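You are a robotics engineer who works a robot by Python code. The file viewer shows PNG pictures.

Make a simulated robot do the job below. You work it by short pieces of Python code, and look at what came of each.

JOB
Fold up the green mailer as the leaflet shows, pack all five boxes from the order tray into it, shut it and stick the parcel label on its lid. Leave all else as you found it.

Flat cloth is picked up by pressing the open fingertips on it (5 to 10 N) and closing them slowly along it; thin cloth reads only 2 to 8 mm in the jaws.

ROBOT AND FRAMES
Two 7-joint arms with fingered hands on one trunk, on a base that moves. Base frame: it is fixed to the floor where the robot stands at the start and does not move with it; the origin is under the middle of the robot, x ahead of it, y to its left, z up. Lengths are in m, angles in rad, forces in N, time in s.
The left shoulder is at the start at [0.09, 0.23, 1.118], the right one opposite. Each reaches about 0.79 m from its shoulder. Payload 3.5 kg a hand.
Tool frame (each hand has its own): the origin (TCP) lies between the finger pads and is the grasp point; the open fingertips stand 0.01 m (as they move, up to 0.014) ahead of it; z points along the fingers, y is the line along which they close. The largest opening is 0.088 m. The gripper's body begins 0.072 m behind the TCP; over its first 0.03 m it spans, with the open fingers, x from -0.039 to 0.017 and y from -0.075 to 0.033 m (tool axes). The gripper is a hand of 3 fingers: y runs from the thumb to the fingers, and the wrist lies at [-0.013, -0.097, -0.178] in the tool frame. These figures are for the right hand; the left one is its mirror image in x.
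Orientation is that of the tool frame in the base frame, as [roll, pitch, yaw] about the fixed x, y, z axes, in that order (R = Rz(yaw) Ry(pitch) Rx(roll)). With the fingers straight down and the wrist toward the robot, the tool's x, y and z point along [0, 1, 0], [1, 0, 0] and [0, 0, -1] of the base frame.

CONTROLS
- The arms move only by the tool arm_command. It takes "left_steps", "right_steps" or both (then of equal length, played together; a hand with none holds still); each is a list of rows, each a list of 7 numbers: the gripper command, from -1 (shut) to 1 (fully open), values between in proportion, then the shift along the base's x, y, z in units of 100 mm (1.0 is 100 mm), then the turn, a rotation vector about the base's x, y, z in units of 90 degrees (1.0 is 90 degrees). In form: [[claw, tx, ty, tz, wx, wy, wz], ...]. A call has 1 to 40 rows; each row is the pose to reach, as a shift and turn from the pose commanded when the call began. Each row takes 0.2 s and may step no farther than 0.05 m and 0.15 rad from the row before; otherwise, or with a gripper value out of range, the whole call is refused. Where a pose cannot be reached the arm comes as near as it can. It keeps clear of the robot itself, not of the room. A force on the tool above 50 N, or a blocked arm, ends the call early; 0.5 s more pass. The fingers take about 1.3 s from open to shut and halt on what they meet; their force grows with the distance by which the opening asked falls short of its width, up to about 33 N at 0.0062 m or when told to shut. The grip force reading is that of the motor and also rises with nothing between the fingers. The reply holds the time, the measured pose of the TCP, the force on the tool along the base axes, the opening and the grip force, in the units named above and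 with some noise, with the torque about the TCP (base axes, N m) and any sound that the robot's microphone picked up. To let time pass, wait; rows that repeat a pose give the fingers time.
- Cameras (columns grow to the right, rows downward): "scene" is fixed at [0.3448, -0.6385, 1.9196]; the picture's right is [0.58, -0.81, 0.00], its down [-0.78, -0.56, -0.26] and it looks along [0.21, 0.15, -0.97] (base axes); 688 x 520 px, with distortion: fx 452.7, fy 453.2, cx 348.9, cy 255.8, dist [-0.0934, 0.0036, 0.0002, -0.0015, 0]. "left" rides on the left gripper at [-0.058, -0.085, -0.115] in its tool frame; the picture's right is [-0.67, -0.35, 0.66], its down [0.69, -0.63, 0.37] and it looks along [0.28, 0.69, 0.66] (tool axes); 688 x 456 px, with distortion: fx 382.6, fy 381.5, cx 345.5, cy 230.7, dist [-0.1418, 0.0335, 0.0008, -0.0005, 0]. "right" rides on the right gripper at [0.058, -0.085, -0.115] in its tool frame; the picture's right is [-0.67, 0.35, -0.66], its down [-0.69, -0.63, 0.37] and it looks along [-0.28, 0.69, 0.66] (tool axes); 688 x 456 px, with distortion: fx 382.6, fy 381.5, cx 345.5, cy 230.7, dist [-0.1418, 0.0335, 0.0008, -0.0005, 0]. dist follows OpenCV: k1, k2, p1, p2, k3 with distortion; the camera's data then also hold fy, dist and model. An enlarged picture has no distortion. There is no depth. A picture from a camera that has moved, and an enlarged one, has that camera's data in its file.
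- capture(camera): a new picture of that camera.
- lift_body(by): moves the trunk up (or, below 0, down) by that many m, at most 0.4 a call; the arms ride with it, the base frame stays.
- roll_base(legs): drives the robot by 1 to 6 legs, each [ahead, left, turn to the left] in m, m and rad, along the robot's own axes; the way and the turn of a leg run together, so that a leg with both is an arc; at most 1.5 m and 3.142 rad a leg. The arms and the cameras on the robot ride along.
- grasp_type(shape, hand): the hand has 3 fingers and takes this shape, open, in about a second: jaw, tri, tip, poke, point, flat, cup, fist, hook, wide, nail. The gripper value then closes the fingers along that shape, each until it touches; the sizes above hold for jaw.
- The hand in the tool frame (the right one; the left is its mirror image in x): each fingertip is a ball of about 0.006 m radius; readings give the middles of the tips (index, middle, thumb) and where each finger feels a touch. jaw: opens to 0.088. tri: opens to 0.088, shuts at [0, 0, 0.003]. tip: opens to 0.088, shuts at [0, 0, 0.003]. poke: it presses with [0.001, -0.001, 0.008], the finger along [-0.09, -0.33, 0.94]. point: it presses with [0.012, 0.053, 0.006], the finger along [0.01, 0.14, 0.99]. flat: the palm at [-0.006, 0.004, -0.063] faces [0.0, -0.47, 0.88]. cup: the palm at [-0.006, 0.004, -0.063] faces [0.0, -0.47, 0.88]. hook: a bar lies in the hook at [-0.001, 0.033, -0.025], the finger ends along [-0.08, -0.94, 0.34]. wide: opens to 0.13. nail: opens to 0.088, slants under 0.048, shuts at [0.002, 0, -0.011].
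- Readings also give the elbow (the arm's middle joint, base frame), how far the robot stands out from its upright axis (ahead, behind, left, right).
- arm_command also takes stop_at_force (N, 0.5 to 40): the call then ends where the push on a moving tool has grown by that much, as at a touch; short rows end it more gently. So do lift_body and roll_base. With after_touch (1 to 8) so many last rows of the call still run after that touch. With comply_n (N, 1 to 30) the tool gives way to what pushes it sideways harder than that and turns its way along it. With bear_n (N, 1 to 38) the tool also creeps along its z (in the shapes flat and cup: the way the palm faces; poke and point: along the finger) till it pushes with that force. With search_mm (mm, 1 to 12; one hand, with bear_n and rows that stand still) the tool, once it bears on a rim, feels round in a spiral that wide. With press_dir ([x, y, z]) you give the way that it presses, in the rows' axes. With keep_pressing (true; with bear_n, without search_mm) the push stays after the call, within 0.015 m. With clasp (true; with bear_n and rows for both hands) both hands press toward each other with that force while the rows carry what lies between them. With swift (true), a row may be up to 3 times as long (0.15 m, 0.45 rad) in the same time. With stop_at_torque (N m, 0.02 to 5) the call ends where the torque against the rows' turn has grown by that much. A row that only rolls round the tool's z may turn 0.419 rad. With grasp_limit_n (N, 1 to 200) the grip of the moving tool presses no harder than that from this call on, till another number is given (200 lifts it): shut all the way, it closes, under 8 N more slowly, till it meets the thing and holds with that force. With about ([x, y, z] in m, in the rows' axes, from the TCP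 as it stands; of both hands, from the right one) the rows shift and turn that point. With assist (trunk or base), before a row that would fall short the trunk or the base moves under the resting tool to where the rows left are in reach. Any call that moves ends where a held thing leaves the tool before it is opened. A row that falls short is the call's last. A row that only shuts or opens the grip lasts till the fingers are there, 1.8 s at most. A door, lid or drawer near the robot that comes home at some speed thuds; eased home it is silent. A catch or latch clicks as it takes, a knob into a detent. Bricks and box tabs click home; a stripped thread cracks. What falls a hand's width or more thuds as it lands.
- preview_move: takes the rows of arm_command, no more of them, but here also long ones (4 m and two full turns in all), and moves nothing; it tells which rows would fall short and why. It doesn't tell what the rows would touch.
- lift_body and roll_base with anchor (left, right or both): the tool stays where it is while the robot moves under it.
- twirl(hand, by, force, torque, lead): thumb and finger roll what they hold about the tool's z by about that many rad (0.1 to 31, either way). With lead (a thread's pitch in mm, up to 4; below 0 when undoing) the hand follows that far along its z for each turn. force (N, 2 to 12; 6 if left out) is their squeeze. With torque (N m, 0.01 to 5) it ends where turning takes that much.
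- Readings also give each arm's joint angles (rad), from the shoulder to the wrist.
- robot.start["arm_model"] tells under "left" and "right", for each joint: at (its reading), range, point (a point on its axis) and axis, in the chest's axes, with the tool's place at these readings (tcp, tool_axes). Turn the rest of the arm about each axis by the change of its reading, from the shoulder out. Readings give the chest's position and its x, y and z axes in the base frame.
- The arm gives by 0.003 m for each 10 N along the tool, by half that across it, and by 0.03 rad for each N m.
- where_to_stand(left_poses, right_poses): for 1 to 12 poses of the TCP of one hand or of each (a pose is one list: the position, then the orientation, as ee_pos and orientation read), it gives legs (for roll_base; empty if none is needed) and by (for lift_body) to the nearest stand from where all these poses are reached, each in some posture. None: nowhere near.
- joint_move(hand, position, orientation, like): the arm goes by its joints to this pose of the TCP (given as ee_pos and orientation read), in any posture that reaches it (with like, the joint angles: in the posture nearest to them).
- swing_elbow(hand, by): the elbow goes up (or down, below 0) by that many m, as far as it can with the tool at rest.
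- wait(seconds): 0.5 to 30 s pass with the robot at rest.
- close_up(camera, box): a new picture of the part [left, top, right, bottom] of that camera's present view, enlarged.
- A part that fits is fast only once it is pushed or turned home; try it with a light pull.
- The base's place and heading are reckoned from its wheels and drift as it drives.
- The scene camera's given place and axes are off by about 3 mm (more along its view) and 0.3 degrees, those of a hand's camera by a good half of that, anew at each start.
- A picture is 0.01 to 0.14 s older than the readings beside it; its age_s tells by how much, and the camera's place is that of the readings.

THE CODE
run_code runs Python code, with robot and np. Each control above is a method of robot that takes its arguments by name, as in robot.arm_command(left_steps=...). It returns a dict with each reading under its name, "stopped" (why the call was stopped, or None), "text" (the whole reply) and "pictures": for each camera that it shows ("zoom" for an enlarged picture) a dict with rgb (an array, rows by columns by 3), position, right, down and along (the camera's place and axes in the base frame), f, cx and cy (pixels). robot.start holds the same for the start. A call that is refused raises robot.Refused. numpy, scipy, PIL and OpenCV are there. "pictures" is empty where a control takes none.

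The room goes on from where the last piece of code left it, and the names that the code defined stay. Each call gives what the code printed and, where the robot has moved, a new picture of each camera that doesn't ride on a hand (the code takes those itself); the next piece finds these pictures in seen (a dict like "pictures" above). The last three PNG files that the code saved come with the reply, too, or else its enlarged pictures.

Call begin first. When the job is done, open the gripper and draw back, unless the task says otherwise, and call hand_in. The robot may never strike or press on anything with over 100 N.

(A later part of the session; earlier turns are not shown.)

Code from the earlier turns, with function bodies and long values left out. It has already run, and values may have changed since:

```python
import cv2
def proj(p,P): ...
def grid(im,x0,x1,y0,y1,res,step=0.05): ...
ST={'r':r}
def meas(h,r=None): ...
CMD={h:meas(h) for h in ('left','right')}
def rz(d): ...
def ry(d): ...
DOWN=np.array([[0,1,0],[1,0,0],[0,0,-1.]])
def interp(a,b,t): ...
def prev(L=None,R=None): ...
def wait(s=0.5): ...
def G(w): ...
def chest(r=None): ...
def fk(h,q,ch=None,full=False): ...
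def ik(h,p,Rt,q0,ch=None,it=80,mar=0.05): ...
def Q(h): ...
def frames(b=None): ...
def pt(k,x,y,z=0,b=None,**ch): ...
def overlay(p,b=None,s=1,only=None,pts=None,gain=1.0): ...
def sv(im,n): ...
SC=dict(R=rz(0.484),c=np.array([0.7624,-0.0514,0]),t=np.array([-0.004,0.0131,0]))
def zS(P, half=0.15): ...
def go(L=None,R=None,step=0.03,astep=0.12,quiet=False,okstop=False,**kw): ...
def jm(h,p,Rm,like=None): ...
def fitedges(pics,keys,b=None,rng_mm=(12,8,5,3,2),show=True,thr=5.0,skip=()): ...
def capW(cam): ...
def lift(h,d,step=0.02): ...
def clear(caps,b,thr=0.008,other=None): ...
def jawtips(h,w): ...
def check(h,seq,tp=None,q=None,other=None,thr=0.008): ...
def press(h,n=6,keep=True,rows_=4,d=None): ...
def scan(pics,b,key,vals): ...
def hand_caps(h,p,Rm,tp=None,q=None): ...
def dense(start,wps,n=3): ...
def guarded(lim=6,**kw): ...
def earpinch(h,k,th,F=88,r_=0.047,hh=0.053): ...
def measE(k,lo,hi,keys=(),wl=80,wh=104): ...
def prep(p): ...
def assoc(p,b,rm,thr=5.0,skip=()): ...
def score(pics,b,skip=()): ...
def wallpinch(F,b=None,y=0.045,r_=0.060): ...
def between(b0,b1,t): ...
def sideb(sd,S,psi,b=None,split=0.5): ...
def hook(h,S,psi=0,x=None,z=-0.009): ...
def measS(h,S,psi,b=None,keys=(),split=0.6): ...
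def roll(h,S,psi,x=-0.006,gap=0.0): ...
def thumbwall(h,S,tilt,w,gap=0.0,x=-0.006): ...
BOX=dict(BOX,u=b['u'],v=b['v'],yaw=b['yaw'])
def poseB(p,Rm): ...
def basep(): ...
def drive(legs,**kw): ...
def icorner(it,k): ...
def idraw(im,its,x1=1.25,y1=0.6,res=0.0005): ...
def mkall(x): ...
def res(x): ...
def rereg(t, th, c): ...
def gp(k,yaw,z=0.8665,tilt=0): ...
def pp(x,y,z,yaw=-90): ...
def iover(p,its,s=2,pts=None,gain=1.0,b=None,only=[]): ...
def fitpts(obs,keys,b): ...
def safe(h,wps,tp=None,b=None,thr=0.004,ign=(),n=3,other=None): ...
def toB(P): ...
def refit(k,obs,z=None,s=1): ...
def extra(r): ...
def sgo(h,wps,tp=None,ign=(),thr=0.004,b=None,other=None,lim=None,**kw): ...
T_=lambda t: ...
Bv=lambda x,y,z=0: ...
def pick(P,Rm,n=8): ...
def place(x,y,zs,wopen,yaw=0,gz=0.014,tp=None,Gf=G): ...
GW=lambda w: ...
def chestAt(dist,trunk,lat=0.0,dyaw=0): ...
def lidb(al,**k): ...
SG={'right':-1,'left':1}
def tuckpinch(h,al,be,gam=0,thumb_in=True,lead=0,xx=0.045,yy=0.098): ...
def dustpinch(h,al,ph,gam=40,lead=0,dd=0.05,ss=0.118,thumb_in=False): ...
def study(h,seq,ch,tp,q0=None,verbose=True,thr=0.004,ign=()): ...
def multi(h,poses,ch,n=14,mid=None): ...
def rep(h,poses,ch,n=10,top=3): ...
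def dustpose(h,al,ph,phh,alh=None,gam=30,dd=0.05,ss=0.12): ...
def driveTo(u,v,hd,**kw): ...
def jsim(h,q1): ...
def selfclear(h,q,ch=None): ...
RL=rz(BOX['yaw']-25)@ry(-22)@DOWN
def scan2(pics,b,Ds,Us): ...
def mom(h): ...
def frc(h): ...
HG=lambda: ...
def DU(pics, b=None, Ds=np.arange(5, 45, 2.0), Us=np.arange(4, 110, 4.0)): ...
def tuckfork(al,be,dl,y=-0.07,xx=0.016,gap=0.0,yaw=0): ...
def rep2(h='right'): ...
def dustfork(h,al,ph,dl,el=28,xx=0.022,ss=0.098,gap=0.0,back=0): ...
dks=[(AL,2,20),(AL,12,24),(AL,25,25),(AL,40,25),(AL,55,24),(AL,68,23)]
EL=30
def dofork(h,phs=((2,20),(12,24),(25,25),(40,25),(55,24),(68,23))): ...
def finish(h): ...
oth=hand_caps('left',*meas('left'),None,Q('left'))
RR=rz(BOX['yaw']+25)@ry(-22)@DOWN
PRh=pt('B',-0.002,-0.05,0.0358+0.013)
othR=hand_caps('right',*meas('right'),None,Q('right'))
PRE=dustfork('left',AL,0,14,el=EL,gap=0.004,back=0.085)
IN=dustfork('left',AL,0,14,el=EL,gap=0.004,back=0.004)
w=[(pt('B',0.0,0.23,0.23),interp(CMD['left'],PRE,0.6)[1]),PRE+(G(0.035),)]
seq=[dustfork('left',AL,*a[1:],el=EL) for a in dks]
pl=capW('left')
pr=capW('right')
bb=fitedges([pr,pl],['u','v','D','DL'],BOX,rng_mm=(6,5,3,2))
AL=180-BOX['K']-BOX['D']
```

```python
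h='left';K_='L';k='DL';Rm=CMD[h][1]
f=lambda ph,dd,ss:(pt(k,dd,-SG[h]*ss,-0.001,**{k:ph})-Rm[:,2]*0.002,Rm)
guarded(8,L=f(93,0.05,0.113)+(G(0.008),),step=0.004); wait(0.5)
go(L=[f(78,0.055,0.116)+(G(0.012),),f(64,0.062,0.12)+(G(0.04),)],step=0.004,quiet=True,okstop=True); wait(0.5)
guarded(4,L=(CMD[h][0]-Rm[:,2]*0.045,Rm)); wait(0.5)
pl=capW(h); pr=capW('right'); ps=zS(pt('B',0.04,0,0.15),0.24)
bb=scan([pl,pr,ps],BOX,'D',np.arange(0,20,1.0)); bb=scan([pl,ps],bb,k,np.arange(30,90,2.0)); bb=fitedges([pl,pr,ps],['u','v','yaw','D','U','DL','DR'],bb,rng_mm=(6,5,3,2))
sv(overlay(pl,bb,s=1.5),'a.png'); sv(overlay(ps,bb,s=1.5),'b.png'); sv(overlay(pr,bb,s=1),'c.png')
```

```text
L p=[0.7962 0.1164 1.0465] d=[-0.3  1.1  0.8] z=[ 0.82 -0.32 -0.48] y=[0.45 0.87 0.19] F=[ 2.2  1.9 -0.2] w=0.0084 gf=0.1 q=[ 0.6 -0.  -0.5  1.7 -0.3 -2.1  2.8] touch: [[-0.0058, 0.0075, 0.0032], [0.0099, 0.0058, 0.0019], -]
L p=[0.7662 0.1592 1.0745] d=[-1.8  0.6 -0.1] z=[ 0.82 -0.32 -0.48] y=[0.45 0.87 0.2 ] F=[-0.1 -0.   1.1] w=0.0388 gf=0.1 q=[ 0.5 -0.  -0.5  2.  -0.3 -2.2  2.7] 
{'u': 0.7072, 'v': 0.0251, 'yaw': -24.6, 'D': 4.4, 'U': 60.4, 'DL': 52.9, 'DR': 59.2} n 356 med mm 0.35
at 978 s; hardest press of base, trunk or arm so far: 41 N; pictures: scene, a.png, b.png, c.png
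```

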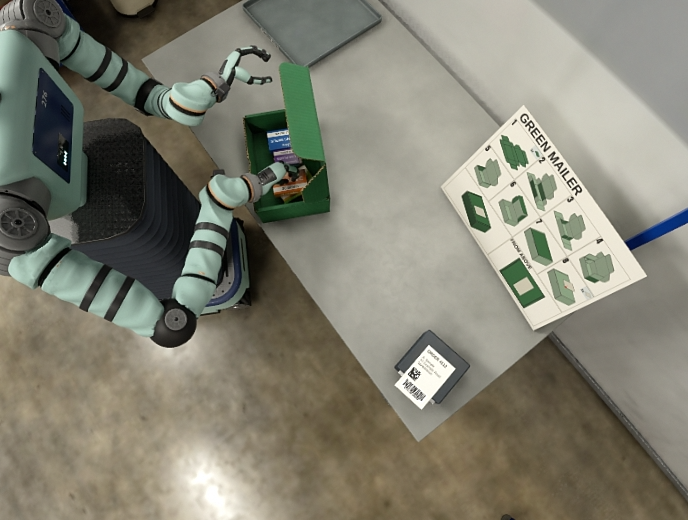

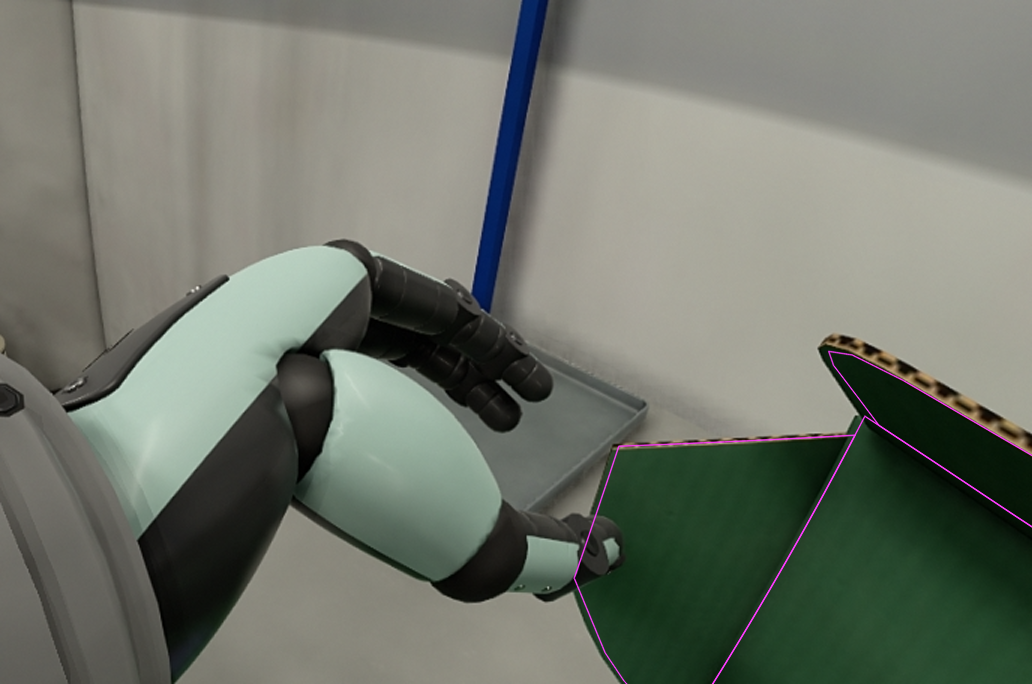

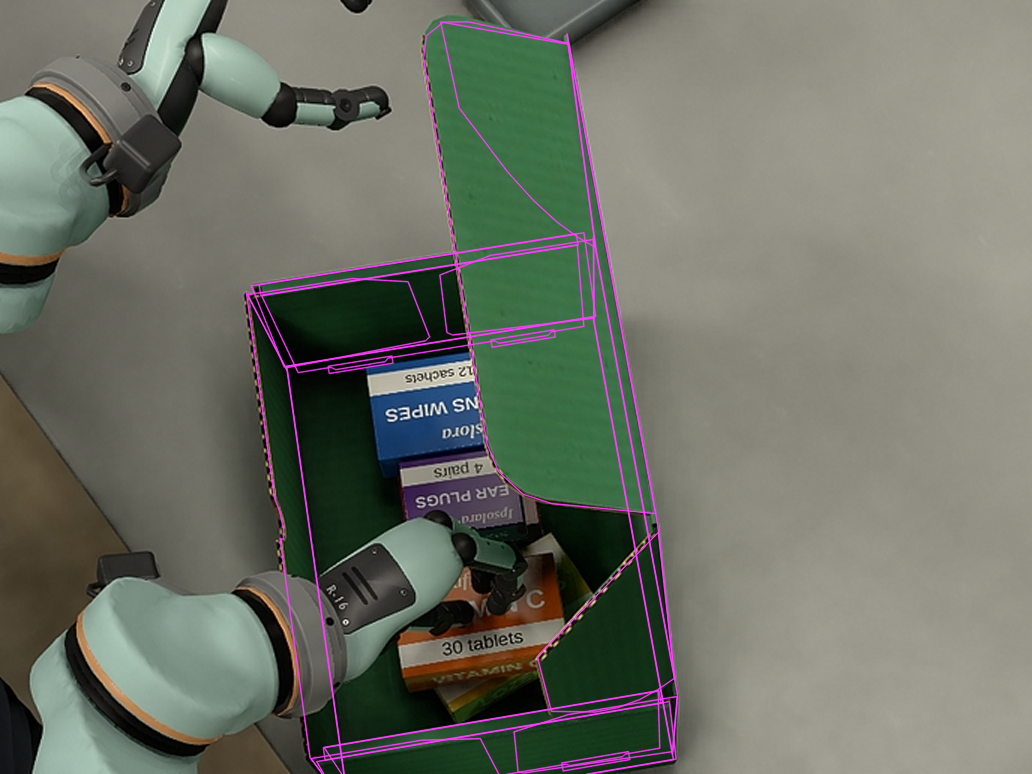

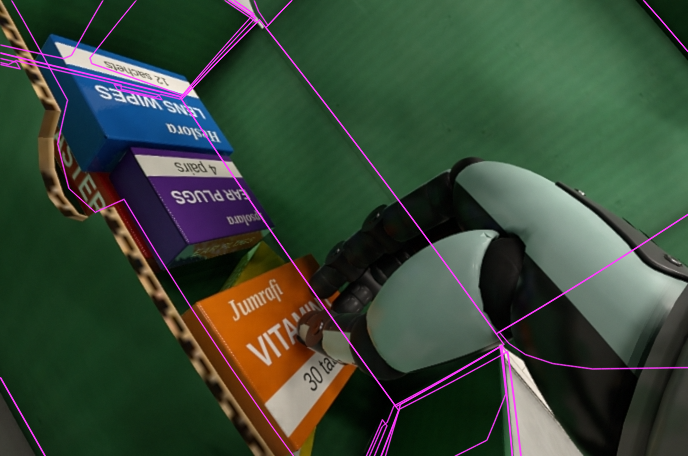

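```python
BOX.update(bb); AL=180-BOX['K']-BOX['D']; print(AL)
lift('right',0.02)
oth=hand_caps('left',*meas('left'),None,Q('left'))
sgo('right',[(pt('B',-0.03,-0.06,0.125),RR),(pt('B',-0.04,-0.16,0.19),rz(BOX['yaw']+50)@ry(-30)@DOWN,G(0.035))],other=oth,thr=0.005)
wait(0.5); pr=capW('right'); ps=zS(pt('B',0.0,0,0.03),0.16)
def orthoB(p,z,res=0.0003):
    xs=np.arange(0.1,-0.1,-res); ys=np.arange(0.14,-0.14,-res); X,Y=np.meshgrid(xs,ys,indexing='ij'); M=frames(BOX)['B']
    P=np.stack([X.ravel(),Y.ravel(),np.full(X.size,z)],-1)@M[:3,:3].T+M[:3,3]; uv=proj(p,P).astype(np.float32).reshape(X.shape+(2,))
    im=cv2.remap(np.asarray(p['rgb']).astype(np.uint8),uv[...,0],uv[...,1],cv2.INTER_CUBIC); im=grid(im,-0.1,0.1,-0.14,0.14,res,0.02)
    cv2.rectangle(im,(int((0.14-0.1223)/res),int((0.1-0.0836)/res)),(int((0.14+0.1223)/res),int((0.1+0.0836)/res)),(255,0,255),1); return im
sv(orthoB(ps,0.034),'a.png'); sv(orthoB(pr,0.034),'b.png')
def cap_pose(h,al,ph,phh,tilt,dd=0.05,ss=0.118):
    return dustpose(h,al,ph,phh,alh=90,gam=tilt,dd=dd,ss=ss)
cs=[(90,58,68,50),(88,76,80,52),(85,95,92,55),(70,94,92,64),(55,93,92,73),(42,93,92,82)]
for h in ('right',):
    rep(h,[cap_pose(h,*a) for a in cs],chest())
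    check(h,[(a,cap_pose(h,*a),lidb(a[0],DL=a[1],DR=a[1])) for a in cs],tp=jawtips(h,0.002),q=[0.9,1.1,-0.8,1.8,1.9,-0.9,-1.2],thr=0.012)
```

```text
89.94197898459453
R p=[ 0.6041 -0.1047  1.0432] d=[-0.1 -1.   0.2] z=[ 0.45  0.22 -0.87] y=[0.78 0.37 0.5 ] F=[-0.1 -0.3 -0.7] w=0.0334 gf=0.0 q=[ 1.2  1.5 -1.5  2.1  0.6 -0.   0.9] 
  err 0.000 mar 0.34 q6min 0.4 [ 1.   1.1 -0.9  1.7  2.2 -0.8 -1.6] [ 0.6  0.9 -0.7  2.2  0.7 -0.8 -0.4] [ 0.2  0.7 -0.6  2.1  0.  -0.4 -0.6]
  err 0.000 mar 0.33 q6min 0.2 [ 1.2  1.2 -1.2  1.7  2.4 -0.7 -1.8] [ 0.8  1.1 -0.9  2.2  0.5 -0.7 -0.1] [ 0.3  0.8 -0.8  2.1 -0.3 -0.4 -0.2]
  err 0.000 mar 0.32 q6min 0.0 [ 1.4  1.2 -1.5  1.7 -0.7  0.5  0.8] [ 1.7  1.1 -2.1  2.2 -0.3 -0.8  1.2] [ 1.4  1.  -2.1  2.1 -0.6 -1.2  1.2]
(90, 58, 68, 50) [ 0.688 -0.128  1.05 ] q [ 0.9  1.  -0.7  1.7  2.1 -1.  -1.5]  {'f0d-DR': -1, 'f1d-DR': -2, 'tp-DR': 2, 'td-DR': -1}
(88, 76, 80, 52) [ 0.684 -0.11   1.048] q [ 0.9  1.1 -0.8  1.9  1.6 -0.7 -1.1]  {'f0d-DR': -1, 'f1d-DR': -2, 'tp-DR': 4, 'td-DR': -1}
(85, 95, 92, 55) [ 0.684 -0.092  1.045] q [ 0.9  1.  -0.8  2.   1.  -0.8 -0.4]  {'f0d-DR': -2, 'f1d-DR': -1, 'tp-DR': 6, 'td-DR': -1}
(70, 94, 92, 64) [ 0.659 -0.081  1.025] q [ 0.6  1.  -0.7  2.2  0.7 -0.8 -0.4]  {'f0d-DR': -2, 'f1d-DR': -1, 'tp-DR': 6, 'td-DR': -1}
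(55, 93, 92, 73) [ 0.639 -0.073  0.999] q [ 0.4  0.9 -0.7  2.2  0.3 -0.6 -0.5]  {'f0d-DR': -2, 'f1d-DR': -1, 'tp-DR': 5, 'td-DR': -1}
(42, 93, 92, 82) [ 0.628 -0.068  0.973] q [ 0.2  0.8 -0.7  2.1 -0.  -0.4 -0.6]  {'f0d-DR': -2, 'f1d-DR': -1, 'tp-DR': 5, 'td-DR': -1}
at 982 s; hardest press of base, trunk or arm so far: 41 N; pictures: scene, a.png, b.png
```

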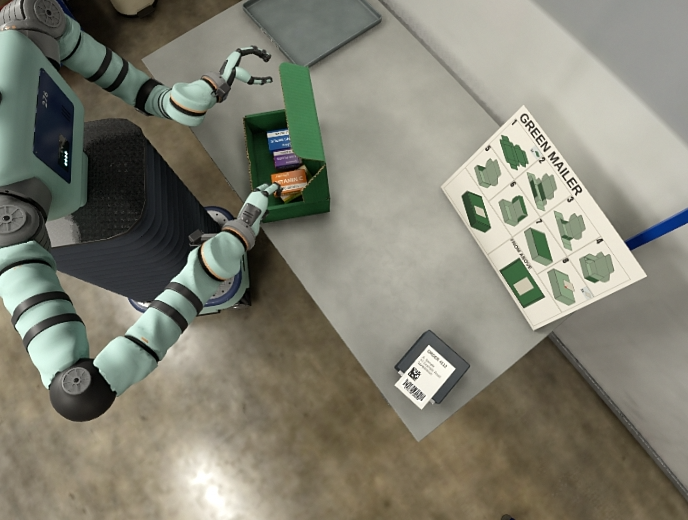

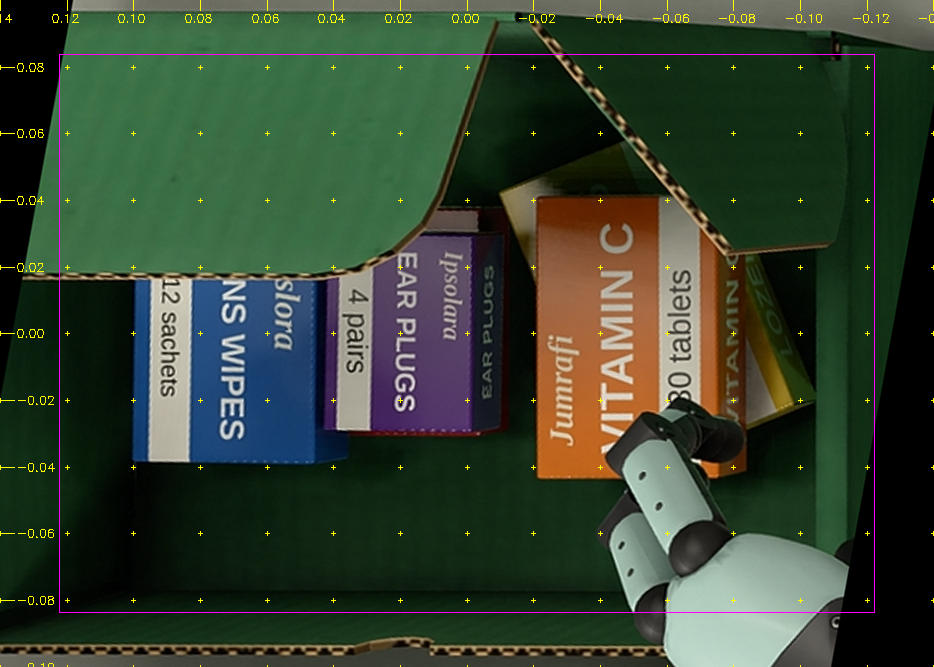

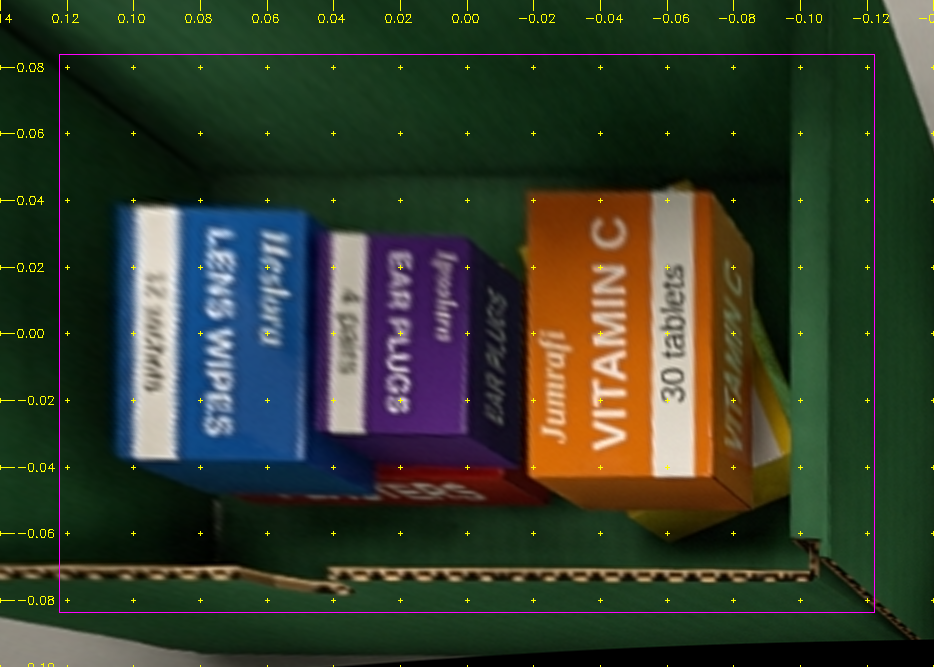

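```python
PH0={'left':BOX['DL'],'right':BOX['DR']}
PRE={};INp={}
for h in('left','right'):
    p,Rm=cap_pose(h,AL,PH0[h],PH0[h]+10,52); INp[h]=(p,Rm); PRE[h]=(p-Rm[:,2]*0.06,Rm)
qs={h:ik(h,*PRE[h],[0.8,1.0,-0.6,1.8,2.1,-1.0,-1.4])[0] for h in PRE}
for h in PRE:
    print(h,qs[h].round(2),selfclear(h,qs[h])); jsim(h,qs[h])
    q=Q(h)
    for p in dense(CMD[h],[PRE[h]],6):
        q,e=ik(h,*p,q); print('   cart',toB(p[0]).round(2),q.round(1),round(e,3),clear(hand_caps(h,*p,None,q),BOX,0.02))
```

```text
left [ 0.75  1.13 -0.51  1.89  2.14 -1.02 -1.45] 0.018
   [-0.    0.15  0.22] [ 0.8 -0.3 -0.5] {'tbase-U': 72, 'f0d-U': 72, 'tp-U': 61, 'td-U': 61, 'f0p-DL': 68, 'f0d-DL': 31, 'f1p-DL': 71, 'f1d-DL': 34, 'tp-DL': 65, 'td-DL': 47, 'fore-table': 68, 'upper-table': 60}
   [0.02 0.13 0.18] [ 0.6 -0.3 -0.8] {'td-TL': 79, 'td-IL': 80, 'f0p-D': 65, 'f0d-D': 48, 'f1p-D': 80, 'f1d-D': 59, 'td-D': 74, 'palm-U': 57, 'tbase-U': 72, 'cam-U': 76, 'f0p-U': 53, 'f0d-U': 59, 'f1p-U': 74, 'f1d-U': 76, 'palm-DL': 46, 'tbase-DL': 69, 'f0p-DL': 4, 'f0d-DL': 2, 'f1p-DL': 12, 'f1d-DL': 0, 'tp-DL': 65, 'td-DL': 52, 'fore-table': 65, 'upper-table': 57}
   [0.03 0.12 0.14] [ 0.3 -0.2 -0.9] {'f0d-K': 69, 'f1d-K': 70, 'tp-FL': 60, 'td-FL': 55, 'f0d-KL': 60, 'f1d-KL': 59, 'tp-KL': 68, 'td-KL': 53, 'f0d-SL': 58, 'f1d-SL': 57, 'tp-SL': 55, 'td-SL': 44, 'f0d-TL': 57, 'f1d-TL': 56, 'tp-TL': 52, 'td-TL': 41, 'f0d-IL': 57, 'f1d-IL': 58, 'tp-IL': 52, 'td-IL': 41, 'palm-D': 67, 'f0p-D': 32, 'f0d-D': 32, 'f1p-D': 42, 'f1d-D': 38, 'td-D': 79, 'palm-U': 54, 'tbase-U': 76, 'f0p-U': 57, 'f0d-U': 65, 'f1p-U': 67, 'f1d-U': 74, 'palm-DL': 27, 'tbase-DL': 63, 'f0p-DL': 9, 'f0d-DL': 10, 'f1p-DL': -2, 'f1d-DL': -1, 'tp-DL': 63, 'td-DL': 53, 'fore-table': 76, 'upper-table': 68}
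   [0.02 0.12 0.11] [ 0.3 -0.  -1. ] {'tp-F': 71, 'td-F': 73, 'f0p-K': 75, 'f0d-K': 51, 'f1p-K': 76, 'f1d-K': 50, 'tbase-FL': 70, 'f0d-FL': 65, 'f1d-FL': 68, 'tp-FL': 37, 'td-FL': 31, 'f0p-KL': 70, 'f0d-KL': 33, 'f1p-KL': 70, 'f1d-KL': 33, 'tp-KL': 50, 'td-KL': 34, 'tbase-SL': 67, 'f0p-SL': 69, 'f0d-SL': 32, 'f1p-SL': 68, 'f1d-SL': 31, 'tp-SL': 31, 'td-SL': 19, 'tbase-TL': 65, 'f0p-TL': 66, 'f0d-TL': 29, 'f1p-TL': 67, 'f1d-TL': 30, 'tp-TL': 30, 'td-TL': 18, 'tbase-IL': 66, 'f0p-IL': 66, 'f0d-IL': 29, 'f1p-IL': 68, 'f1d-IL': 31, 'tp-IL': 31, 'td-IL': 19, 'palm-D': 60, 'f0p-D': 32, 'f0d-D': 33, 'f1p-D': 28, 'f1d-D': 29, 'flange-U': 80, 'palm-U': 68, 'f0p-U': 79, 'f1p-U': 76, 'flange-DL': 73, 'palm-DL': 28, 'tbase-DL': 56, 'f0p-DL': 27, 'f0d-DL': 25, 'f1p-DL': 10, 'f1d-DL': 11, 'tp-DL': 59, 'td-DL': 53}
   [0.01 0.13 0.1 ] [ 0.3  0.1 -1. ] {'tp-F': 71, 'td-F': 73, 'f0p-K': 74, 'f0d-K': 58, 'f1p-K': 71, 'f1d-K': 52, 'tbase-FL': 65, 'f0p-FL': 78, 'f0d-FL': 46, 'f1d-FL': 54, 'tp-FL': 40, 'td-FL': 32, 'f0p-KL': 58, 'f0d-KL': 22, 'f1p-KL': 59, 'f1d-KL': 22, 'tp-KL': 54, 'td-KL': 38, 'palm-SL': 77, 'tbase-SL': 62, 'f0p-SL': 58, 'f0d-SL': 20, 'f1p-SL': 58, 'f1d-SL': 21, 'tp-SL': 34, 'td-SL': 22, 'palm-TL': 76, 'tbase-TL': 61, 'f0p-TL': 54, 'f0d-TL': 16, 'f1p-TL': 55, 'f1d-TL': 19, 'tp-TL': 34, 'td-TL': 22, 'palm-IL': 77, 'tbase-IL': 63, 'f0p-IL': 54, 'f0d-IL': 17, 'f1p-IL': 56, 'f1d-IL': 20, 'tp-IL': 39, 'td-IL': 28, 'palm-D': 68, 'f0p-D': 50, 'f0d-D': 51, 'f1p-D': 39, 'f1d-D': 40, 'palm-U': 79, 'wrist-DL': 73, 'flange-DL': 61, 'palm-DL': 32, 'tbase-DL': 51, 'f0p-DL': 44, 'f0d-DL': 34, 'f1p-DL': 27, 'f1d-DL': 20, 'tp-DL': 54, 'td-DL': 54}
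   [0.   0.14 0.11] [ 0.4  0.  -0.9] {'f0d-K': 76, 'f1d-K': 67, 'tbase-FL': 80, 'f0p-FL': 70, 'f0d-FL': 39, 'f1d-FL': 50, 'tp-FL': 62, 'td-FL': 52, 'f0p-KL': 66, 'f0d-KL': 30, 'f1p-KL': 66, 'f1d-KL': 31, 'tp-KL': 72, 'td-KL': 56, 'tbase-SL': 76, 'f0p-SL': 59, 'f0d-SL': 23, 'f1p-SL': 63, 'f1d-SL': 27, 'tp-SL': 56, 'td-SL': 43, 'tbase-TL': 75, 'f0p-TL': 55, 'f0d-TL': 20, 'f1p-TL': 60, 'f1d-TL': 26, 'tp-TL': 56, 'td-TL': 43, 'tbase-IL': 79, 'f0p-IL': 56, 'f0d-IL': 21, 'f1p-IL': 61, 'f1d-IL': 27, 'tp-IL': 62, 'td-IL': 49, 'f0p-D': 76, 'f0d-D': 70, 'f1p-D': 60, 'f1d-D': 59, 'wrist-DL': 74, 'flange-DL': 62, 'palm-DL': 37, 'tbase-DL': 51, 'f0p-DL': 57, 'f0d-DL': 41, 'f1p-DL': 43, 'f1d-DL': 28, 'tp-DL': 50, 'td-DL': 49}
   [0.   0.15 0.14] [ 0.4 -0.2 -0.9] {'f0p-FL': 80, 'f0d-FL': 56, 'f1d-FL': 67, 'td-FL': 79, 'f0d-KL': 56, 'f1d-KL': 59, 'td-KL': 79, 'f0p-SL': 76, 'f0d-SL': 45, 'f1d-SL': 52, 'td-SL': 69, 'f0p-TL': 74, 'f0d-TL': 44, 'f1d-TL': 51, 'td-TL': 69, 'f0p-IL': 75, 'f0d-IL': 45, 'f1d-IL': 52, 'td-IL': 74, 'f1d-D': 72, 'flange-DL': 76, 'palm-DL': 45, 'tbase-DL': 54, 'f0p-DL': 63, 'f0d-DL': 42, 'f1p-DL': 50, 'f1d-DL': 32, 'tp-DL': 46, 'td-DL': 37}
   [0.   0.16 0.18] [ 0.5 -0.4 -0.8] {'f1p-U': 76, 'f1d-U': 78, 'palm-DL': 60, 'tbase-DL': 61, 'f0p-DL': 66, 'f0d-DL': 40, 'f1p-DL': 57, 'f1d-DL': 34, 'tp-DL': 44, 'td-DL': 31}
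   [0.01 0.17 0.23] [ 0.5 -0.6 -0.6] {'f0p-U': 79, 'f0d-U': 65, 'f1p-U': 65, 'f1d-U': 52, 'f0p-DL': 74, 'f0d-DL': 37, 'f1p-DL': 76, 'f1d-DL': 39, 'tp-DL': 55, 'td-DL': 37}
   cart [0.   0.15 0.22] [ 0.6 -0.4 -0.2  1.9 -0.3 -2.4  2.9] 0.0 {}
   cart [0.   0.16 0.23] [ 0.7 -0.4  0.   2.  -0.  -2.4  3. ] 0.071 {}
   cart [0.   0.16 0.23] [ 2.4 -0.4  2.5  1.6 -1.4 -1.6  2.8] 0.04 {}
   cart [0.   0.16 0.23] [ 2.4 -0.3  2.5  1.8 -1.1 -1.7  2.9] 0.0 {}
   cart [0.01 0.17 0.23] [ 2.3 -0.2  2.5  1.9 -0.7 -2.   3. ] 0.035 {}
   cart [0.01 0.17 0.23] [ 2.3 -0.   2.5  2.  -0.6 -2.1  3. ] 0.102 {}
right [ 0.77  1.13 -0.54  1.91  2.06 -0.97 -1.38] 0.018
   [-0.04 -0.16  0.19] [ 0.4  0.2 -0.9] {'f0p-U': 75, 'f0d-U': 76, 'f1p-U': 69, 'f1d-U': 70, 'f0p-DR': 65, 'f0d-DR': 57, 'f1p-DR': 51, 'f1d-DR': 44}
   [-0.02 -0.16  0.2 ] [ 0.5  0.1 -0.9] {'f0p-U': 61, 'f0d-U': 62, 'f1p-U': 54, 'f1d-U': 55, 'palm-DR': 75, 'f0p-DR': 53, 'f0d-DR': 37, 'f1p-DR': 41, 'f1d-DR': 23, 'tp-DR': 73, 'td-DR': 58}
   [-0.   -0.16  0.2 ] [ 0.5 -0.  -0.8] {'f1p-D': 79, 'f1d-D': 73, 'palm-U': 76, 'f0p-U': 52, 'f0d-U': 53, 'f1p-U': 44, 'f1d-U': 45, 'palm-DR': 67, 'tbase-DR': 76, 'f0p-DR': 44, 'f0d-DR': 22, 'f1p-DR': 36, 'f1d-DR': 8, 'tp-DR': 60, 'td-DR': 45}
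   [ 0.01 -0.17  0.2 ] [ 0.5 -0.1 -0.8] {'f0d-D': 74, 'f1p-D': 72, 'f1d-D': 66, 'palm-U': 69, 'f0p-U': 48, 'f0d-U': 49, 'f1p-U': 39, 'f1d-U': 40, 'palm-DR': 62, 'tbase-DR': 70, 'f0p-DR': 39, 'f0d-DR': 13, 'f1p-DR': 33, 'f1d-DR': -1, 'tp-DR': 53, 'td-DR': 38}
   [ 0.01 -0.17  0.2 ] [ 0.6 -0.2 -0.8] {'f0d-D': 71, 'f1p-D': 71, 'f1d-D': 62, 'palm-U': 66, 'f0p-U': 49, 'f0d-U': 50, 'f1p-U': 37, 'f1d-U': 38, 'palm-DR': 60, 'tbase-DR': 67, 'f0p-DR': 38, 'f0d-DR': 9, 'f1p-DR': 33, 'f1d-DR': -3, 'tp-DR': 50, 'td-DR': 36}
   [ 0.01 -0.17  0.21] [ 0.6 -0.2 -0.8] {'f0d-D': 72, 'f1p-D': 75, 'f1d-D': 62, 'palm-U': 67, 'f0p-U': 53, 'f0d-U': 54, 'f1p-U': 38, 'f1d-U': 39, 'palm-DR': 62, 'tbase-DR': 67, 'f0p-DR': 40, 'f0d-DR': 10, 'f1p-DR': 37, 'f1d-DR': 0, 'tp-DR': 49, 'td-DR': 35}
   [ 0.01 -0.17  0.21] [ 0.6 -0.2 -0.7] {'f0d-D': 76, 'f1d-D': 66, 'palm-U': 71, 'f0p-U': 59, 'f0d-U': 60, 'f1p-U': 42, 'f1d-U': 43, 'palm-DR': 68, 'tbase-DR': 70, 'f0p-DR': 48, 'f0d-DR': 15, 'f1p-DR': 45, 'f1d-DR': 8, 'tp-DR': 48, 'td-DR': 34}
   [ 0.01 -0.17  0.22] [ 0.7 -0.1 -0.7] {'f1d-D': 73, 'palm-U': 80, 'f0p-U': 66, 'f0d-U': 64, 'f1p-U': 49, 'f1d-U': 49, 'palm-DR': 78, 'tbase-DR': 76, 'f0p-DR': 59, 'f0d-DR': 24, 'f1p-DR': 57, 'f1d-DR': 20, 'tp-DR': 49, 'td-DR': 32}
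   [ 0.   -0.16  0.23] [ 0.8 -0.1 -0.6] {'f0p-U': 75, 'f0d-U': 63, 'f1p-U': 60, 'f1d-U': 48, 'td-U': 79, 'f0p-DR': 74, 'f0d-DR': 37, 'f1p-DR': 74, 'f1d-DR': 37, 'tp-DR': 53, 'td-DR': 35}
   cart [-0.03 -0.16  0.2 ] [ 1.4  1.5 -1.6  2.1  0.5  0.1  0.8] 0.0 {}
   cart [-0.03 -0.16  0.2 ] [ 1.5  1.4 -1.7  2.   0.4  0.1  0.7] 0.0 {}
   cart [-0.02 -0.16  0.21] [ 1.6  1.4 -1.8  2.   0.3  0.2  0.6] 0.0 {}
   cart [-0.01 -0.16  0.22] [ 1.7  1.4 -1.9  2.   0.2  0.3  0.5] 0.0 {}
   cart [-0.01 -0.16  0.23] [ 1.8  1.4 -1.9  2.   0.   0.3  0.5] 0.0 {}
   cart [ 0.   -0.16  0.23] [ 1.8  1.4 -2.   1.9 -0.1  0.4  0.4] 0.0 {}
at 982 s; hardest press of base, trunk or arm so far: 41 N; pictures: none, as the robot has not moved
```

```python
def jsim(h,q1,thr=0.03):
    q0=Q(h); worst=1; zmin=9
    for t in np.linspace(0,1,15):
        q=q0+(np.array(q1)-q0)*t; p,Rm=fk(h,q)[:2]; c=clear(hand_caps(h,p,Rm,None,q),BOX,thr); zmin=min(zmin,p[2])
        if c: print('  ',toB(p).round(2),c); worst=min(worst,min(c.values())/1000)
    print(h,'jsim worst',worst,'zmin',round(zmin,3)); return worst
STG={h:(pt('B',-0.02,SG[h]*0.25,0.27),PRE[h][1]) for h in PRE}
sgo('left',[(pt('B',-0.02,0.26,0.27),CMD['left'][1])],thr=0.01)
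sgo('right',[(pt('B',-0.05,-0.24,0.25),CMD['right'][1])],thr=0.01)
for h in PRE:
    qs[h]=ik(h,*STG[h],[0.5,1.2,-0.3,1.9,2.1,-1.0,-1.4])[0]; print(qs[h].round(2),selfclear(h,qs[h]))
    if jsim(h,qs[h])>0.02: jm(h,*STG[h],like=qs[h])
```

```text
L p=[0.7982 0.2715 1.1241] d=[1.1 1.6 1.1] z=[ 0.81 -0.32 -0.48] y=[0.46 0.87 0.19] F=[ 0.3 -0.5 -0.1] w=0.0388 gf=0.0 q=[ 0.5  0.2 -0.3  2.3 -0.1 -2.2  2.5] 
R p=[ 0.5632 -0.1744  1.1039] d=[ 1.3 -2.1  0.9] z=[ 0.44  0.22 -0.87] y=[0.78 0.37 0.5 ] F=[-0.6 -0.7 -0.5] w=0.0342 gf=0.0 q=[ 2.   1.7 -2.2  2.1  0.3  0.3  1.2] 
[ 0.55  1.28 -0.22  1.9   2.41 -1.21 -1.52] 0.016
   [0.   0.22 0.16] {'f0p-DL': 26, 'f0d-DL': 27}
   [-0.01  0.23  0.15] {'f0p-DL': 28, 'f0d-DL': 29}
left jsim worst 0.026 zmin 1.005
L p=[0.7917 0.2611 1.1217] d=[0. 0. 0.] z=[ 0.49 -0.62 -0.62] y=[-0.79 -0.62 -0.  ] F=[ 0.1 -0.3 -0.5] w=0.039 gf=0.0 q=[ 0.5  1.3 -0.2  1.9  2.4 -1.2 -1.5] 
[ 0.58  1.26 -0.23  1.86  2.37 -1.2  -1.5 ] 0.016
right jsim worst 1 zmin 1.103
R p=[ 0.5855 -0.1941  1.124 ] d=[0. 0. 0.] z=[ 0.78 -0.05 -0.62] y=[ 0.07  1.   -0.  ] F=[-0.7  0.7  1.2] w=0.0348 gf=0.1 q=[ 0.6  1.3 -0.2  1.9  2.4 -1.2 -1.5]
at 993 s; hardest press of base, trunk or arm so far: 41 N; pictures: scene
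```

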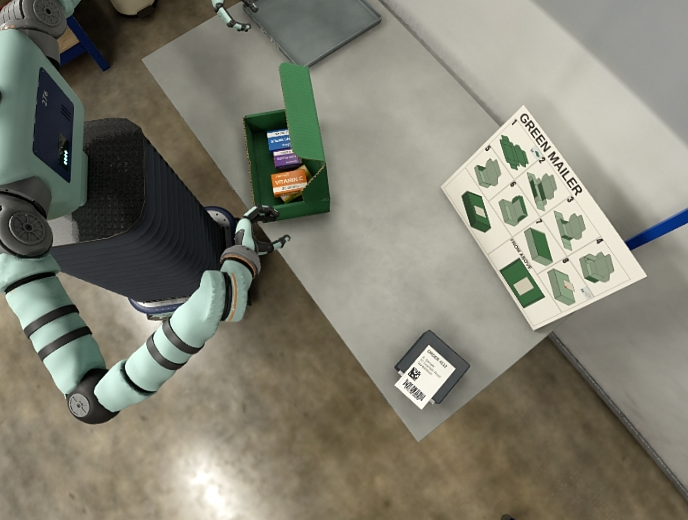

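```python
ok=all(safe(h,[PRE[h]],tp=jawtips(h,0.035),thr=0.01) for h in PRE)
assert ok
go(L=PRE['left']+(G(0.035),),R=PRE['right']+(G(0.035),))
wait(0.5); pl=capW('left'); pr=capW('right')
bb=fitedges([pl,pr],['u','v','yaw','K','F','D','U','DL','DR'],BOX,rng_mm=(6,5,3,2))
sv(overlay(pl,bb,s=1.5),'a.png'); sv(overlay(pr,bb,s=1.5),'b.png')
cs=[(88,76,80,53),(86,94,92,55),(70,94,92,62),(55,93,92,69),(42,93,92,76)]
prev(L=[INp['left']]+[cap_pose('left',*a) for a in cs],R=[INp['right']]+[cap_pose('right',*a) for a in cs])
check('right',[(a,cap_pose('right',*a),lidb(a[0],DL=a[1],DR=a[1])) for a in cs],tp=jawtips('right',0.03),thr=0.008);
```

```text
L p=[0.787  0.1791 1.0869] d=[2.3 0.  0.1] z=[ 0.49 -0.62 -0.61] y=[-0.78 -0.62  0.  ] F=[-0.  -0.9 -0.1] w=0.0351 gf=0.0 q=[ 0.7  1.1 -0.4  1.9  2.1 -1.1 -1.4] 
R p=[ 0.6399 -0.1219  1.086 ] d=[-0.7  1.6 -0.8] z=[ 0.78 -0.05 -0.62] y=[ 0.07  1.   -0.  ] F=[0.7 0.7 0.2] w=0.0348 gf=0.0 q=[ 0.7  1.1 -0.5  1.9  2.  -1.  -1.3] 
{'u': 0.708, 'v': 0.0255, 'yaw': -24.6, 'K': 86.8, 'F': 85.8, 'D': 2.3, 'U': 52.1, 'DL': 55.0, 'DR': 58.1} n 483 med mm 0.83
every row is in reach
left fingertips at the last pose, as now bent (base frame): [[0.723, -0.101, 0.969], [0.725, -0.104, 0.982], [0.753, -0.065, 0.974]]
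right fingertips at the last pose, as now bent (base frame): [[0.594, -0.24, 0.966], [0.597, -0.241, 0.98], [0.562, -0.273, 0.972]]
(88, 76, 80, 53) [ 0.684 -0.11   1.048] q [ 0.8  0.9 -0.6  1.9  1.6 -0.9 -1.1]  {}
(86, 94, 92, 55) [ 0.686 -0.093  1.046] q [ 0.7  0.9 -0.6  2.   1.1 -1.  -0.6]  {}
(70, 94, 92, 62) [ 0.659 -0.081  1.025] q [ 0.5  0.8 -0.6  2.1  0.8 -0.9 -0.6]  {}
(55, 93, 92, 69) [ 0.639 -0.073  0.999] q [ 0.4  0.8 -0.6  2.2  0.6 -0.7 -0.7]  {}
(42, 93, 92, 76) [ 0.628 -0.068  0.973] q [ 0.2  0.7 -0.6  2.1  0.3 -0.5 -0.8]  {'palm-U': 6}
at 995 s; hardest press of base, trunk or arm so far: 41 N; pictures: scene, a.png, b.png
```

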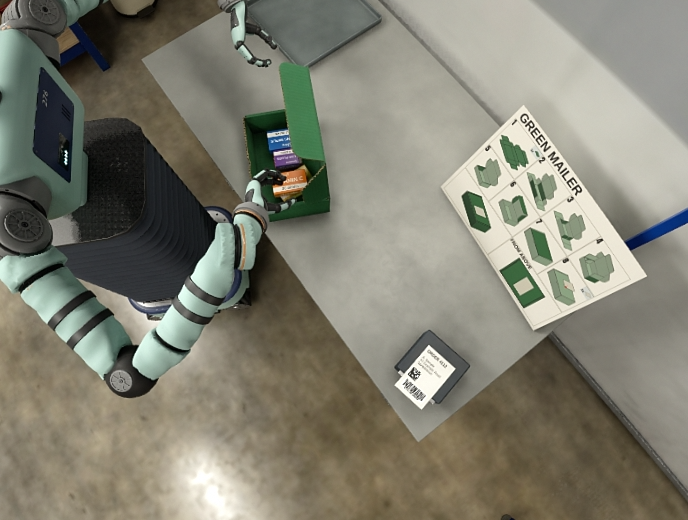

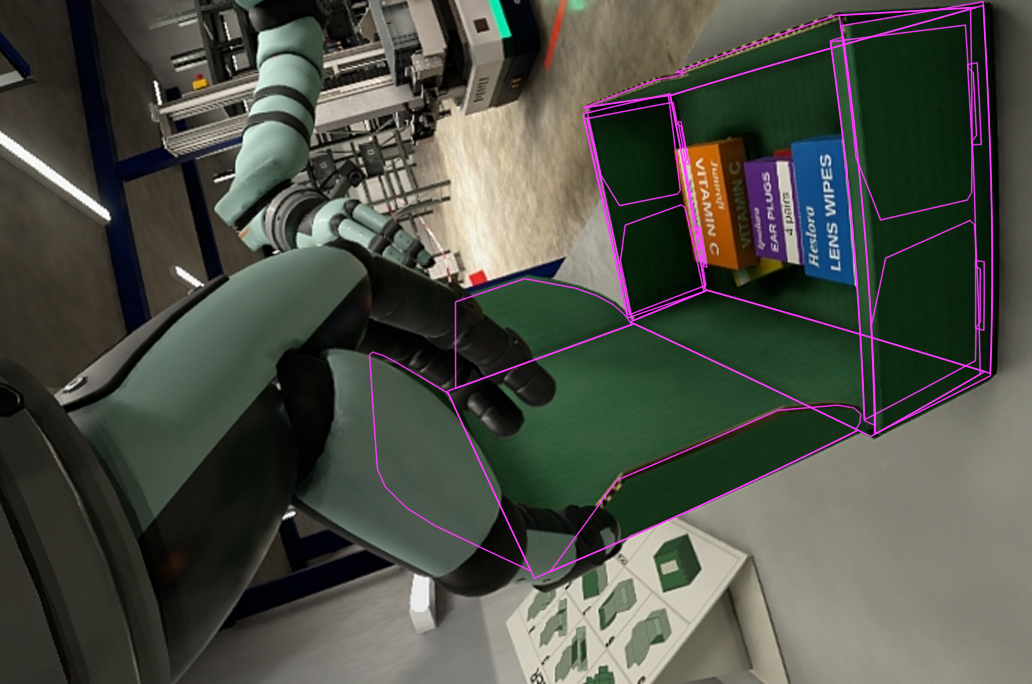

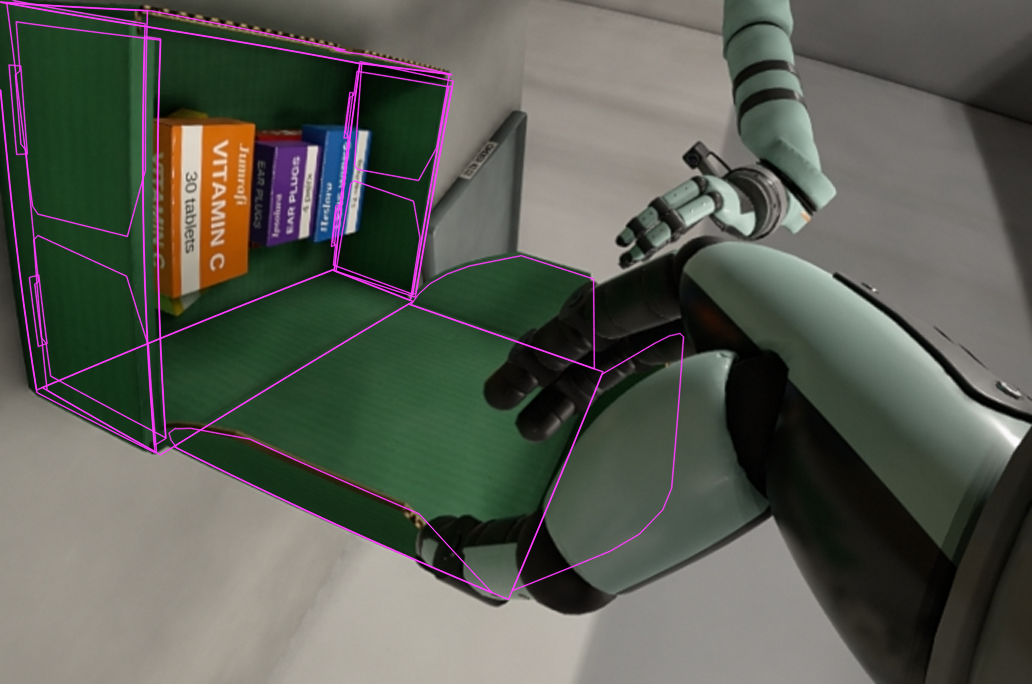

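```python
bb['U']=60.0; BOX.update(bb); AL=180-BOX['K']-BOX['D']; print(AL)
PH0={'left':BOX['DL'],'right':BOX['DR']}
for h in PRE: INp[h]=cap_pose(h,AL,PH0[h],PH0[h]+8,52)
guarded(4,L=INp['left'],R=INp['right'],quiet=True)
go(L=(None,None,-1),R=(None,None,-1),grasp_limit_n=10); wait(0.5)
def both(a,lim=7): 
    guarded(lim,L=cap_pose('left',*a),R=cap_pose('right',*a),step=0.006,astep=0.06,quiet=True); wait(0.5); print(a,'L',frc('left'),mom('left'),'R',frc('right'),mom('right'))
both((90,76,80,53)); both((88,94,93,55))
def look2(bb,keys=('u','v','yaw','D','DL','DR')):
    pl=capW('left'); pr=capW('right'); bb=fitedges([pl,pr],list(keys),bb,rng_mm=(8,5,3,2)); print('alpha',180-bb['K']-bb['D'])
    sv(overlay(pl,bb,s=1.5,gain=1.5),'a.png'); sv(overlay(pr,bb,s=1.5,gain=1.5),'b.png'); return bb
bb=look2(lidb(88,DL=94,DR=94))
```

```text
90.90805410482325
L p=[0.8157 0.1405 1.0521] d=[ 1.7 -0.5  1.5] z=[ 0.49 -0.62 -0.62] y=[-0.78 -0.62  0.  ] F=[ 0.1 -0.5 -0.5] w=0.0022 gf=10.2 q=[ 0.8  0.9 -0.5  1.7  2.  -1.1 -1.5] touch: [[-0.0049, -0.0002, 0.0043], [0.0109, 0.0027, 0.0045], [-0.0005, -0.0021, 0.001]]
R p=[ 0.6881 -0.1253  1.0503] d=[-0.9  2.1 -0.4] z=[ 0.79 -0.01 -0.62] y=[0.01 1.   0.  ] F=[ 1.6 -0.3  0.5] w=0.0002 gf=10.4 q=[ 0.8  0.9 -0.5  1.7  2.1 -1.1 -1.5] touch: [[0.0058, 0.0009, 0.004], [-0.0091, 0.0019, 0.0036], [-0.0009, -0.0033, 0.0031]]
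(90, 76, 80, 53) L [0.4 0.2 0.1] [0.01 0.02 0.03] R [ 0.8 -1.   0.8] [ 0.04  0.06 -0.02]
(88, 94, 93, 55) L [0.5 2.1 0.4] [-0.01  0.01  0.01] R [ 0.2 -0.9 -0.3] [-0.01 -0.03 -0.01]
{'u': 0.7073, 'v': 0.0238, 'yaw': -25.0, 'D': 5.6, 'DL': 88.5, 'DR': 93.3} n 370 med mm 0.68
alpha 87.65522270797126
at 1006 s; hardest press of base, trunk or arm so far: 41 N; pictures: scene, a.png, b.png
```

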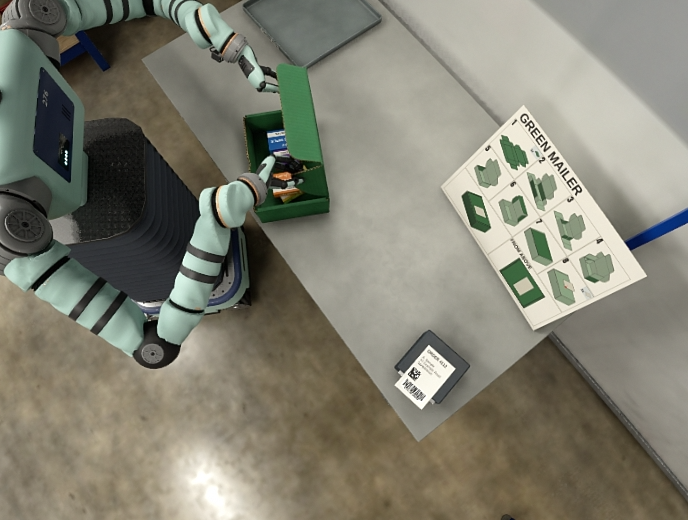

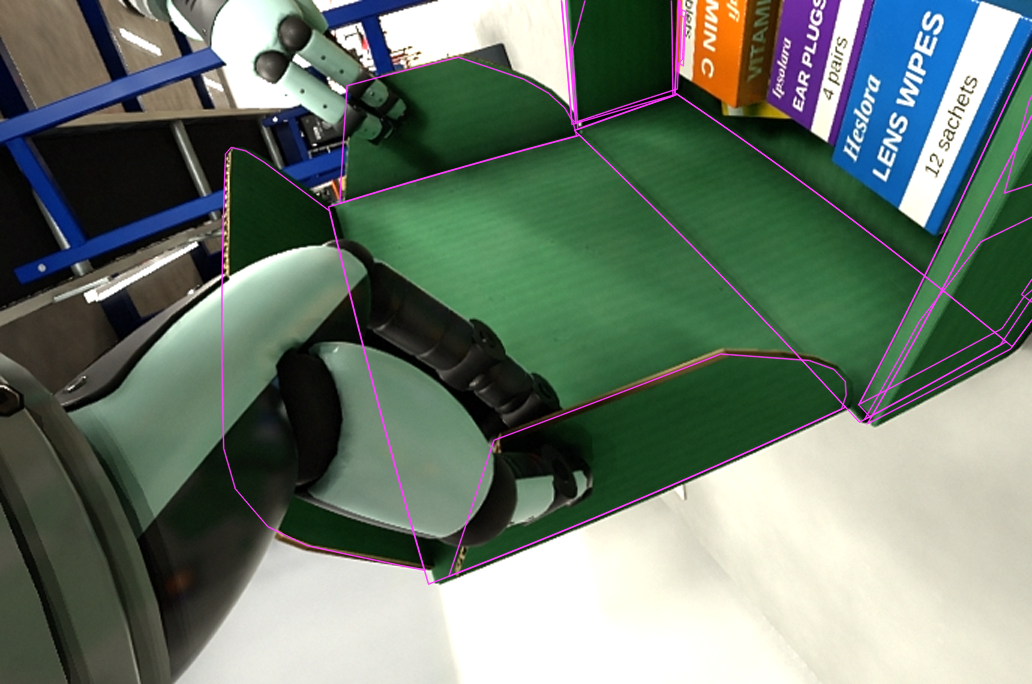

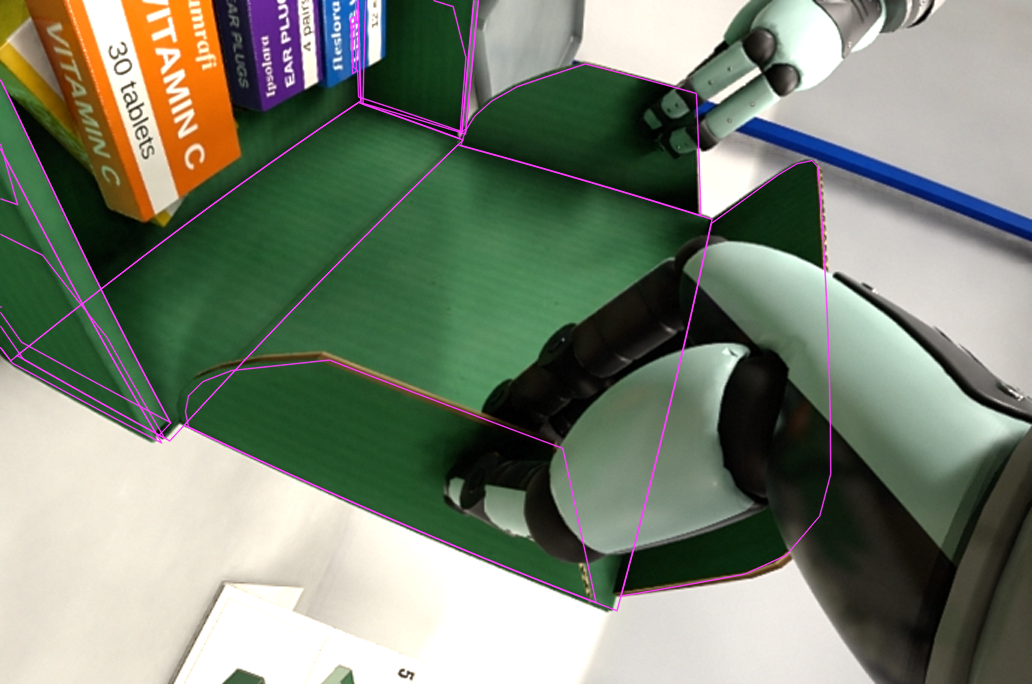

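```python
BOX.update(u=bb['u'],v=bb['v'],yaw=-24.8)
both((80,95,93,58)); both((70,95,93,62)); both((58,95,93,68))
bb=look2(lidb(58,DL=93,DR=93))
```

```text
(80, 95, 93, 58) L [0.8 1.6 2.4] [-0.02 -0.03 -0.01] R [-0.1 -1.4  0.2] [ 0.01 -0.04 -0.01]
(70, 95, 93, 62) L [0.8 1.4 2.9] [-0.   -0.04  0.  ] R [-0.2 -0.7  0.2] [-0.02 -0.08  0.03]
(58, 95, 93, 68) L [-1.3  1.5  2.7] [-0.02 -0.04  0.02] R [ 0.7 -1.3  2.4] [ 0.01 -0.04  0.  ]
{'u': 0.708, 'v': 0.0234, 'yaw': -25.3, 'D': 33.8, 'DL': 94.7, 'DR': 95.2} n 328 med mm 0.53
alpha 59.46728962434755
at 1011 s; hardest press of base, trunk or arm so far: 41 N; pictures: scene, a.png, b.png
```

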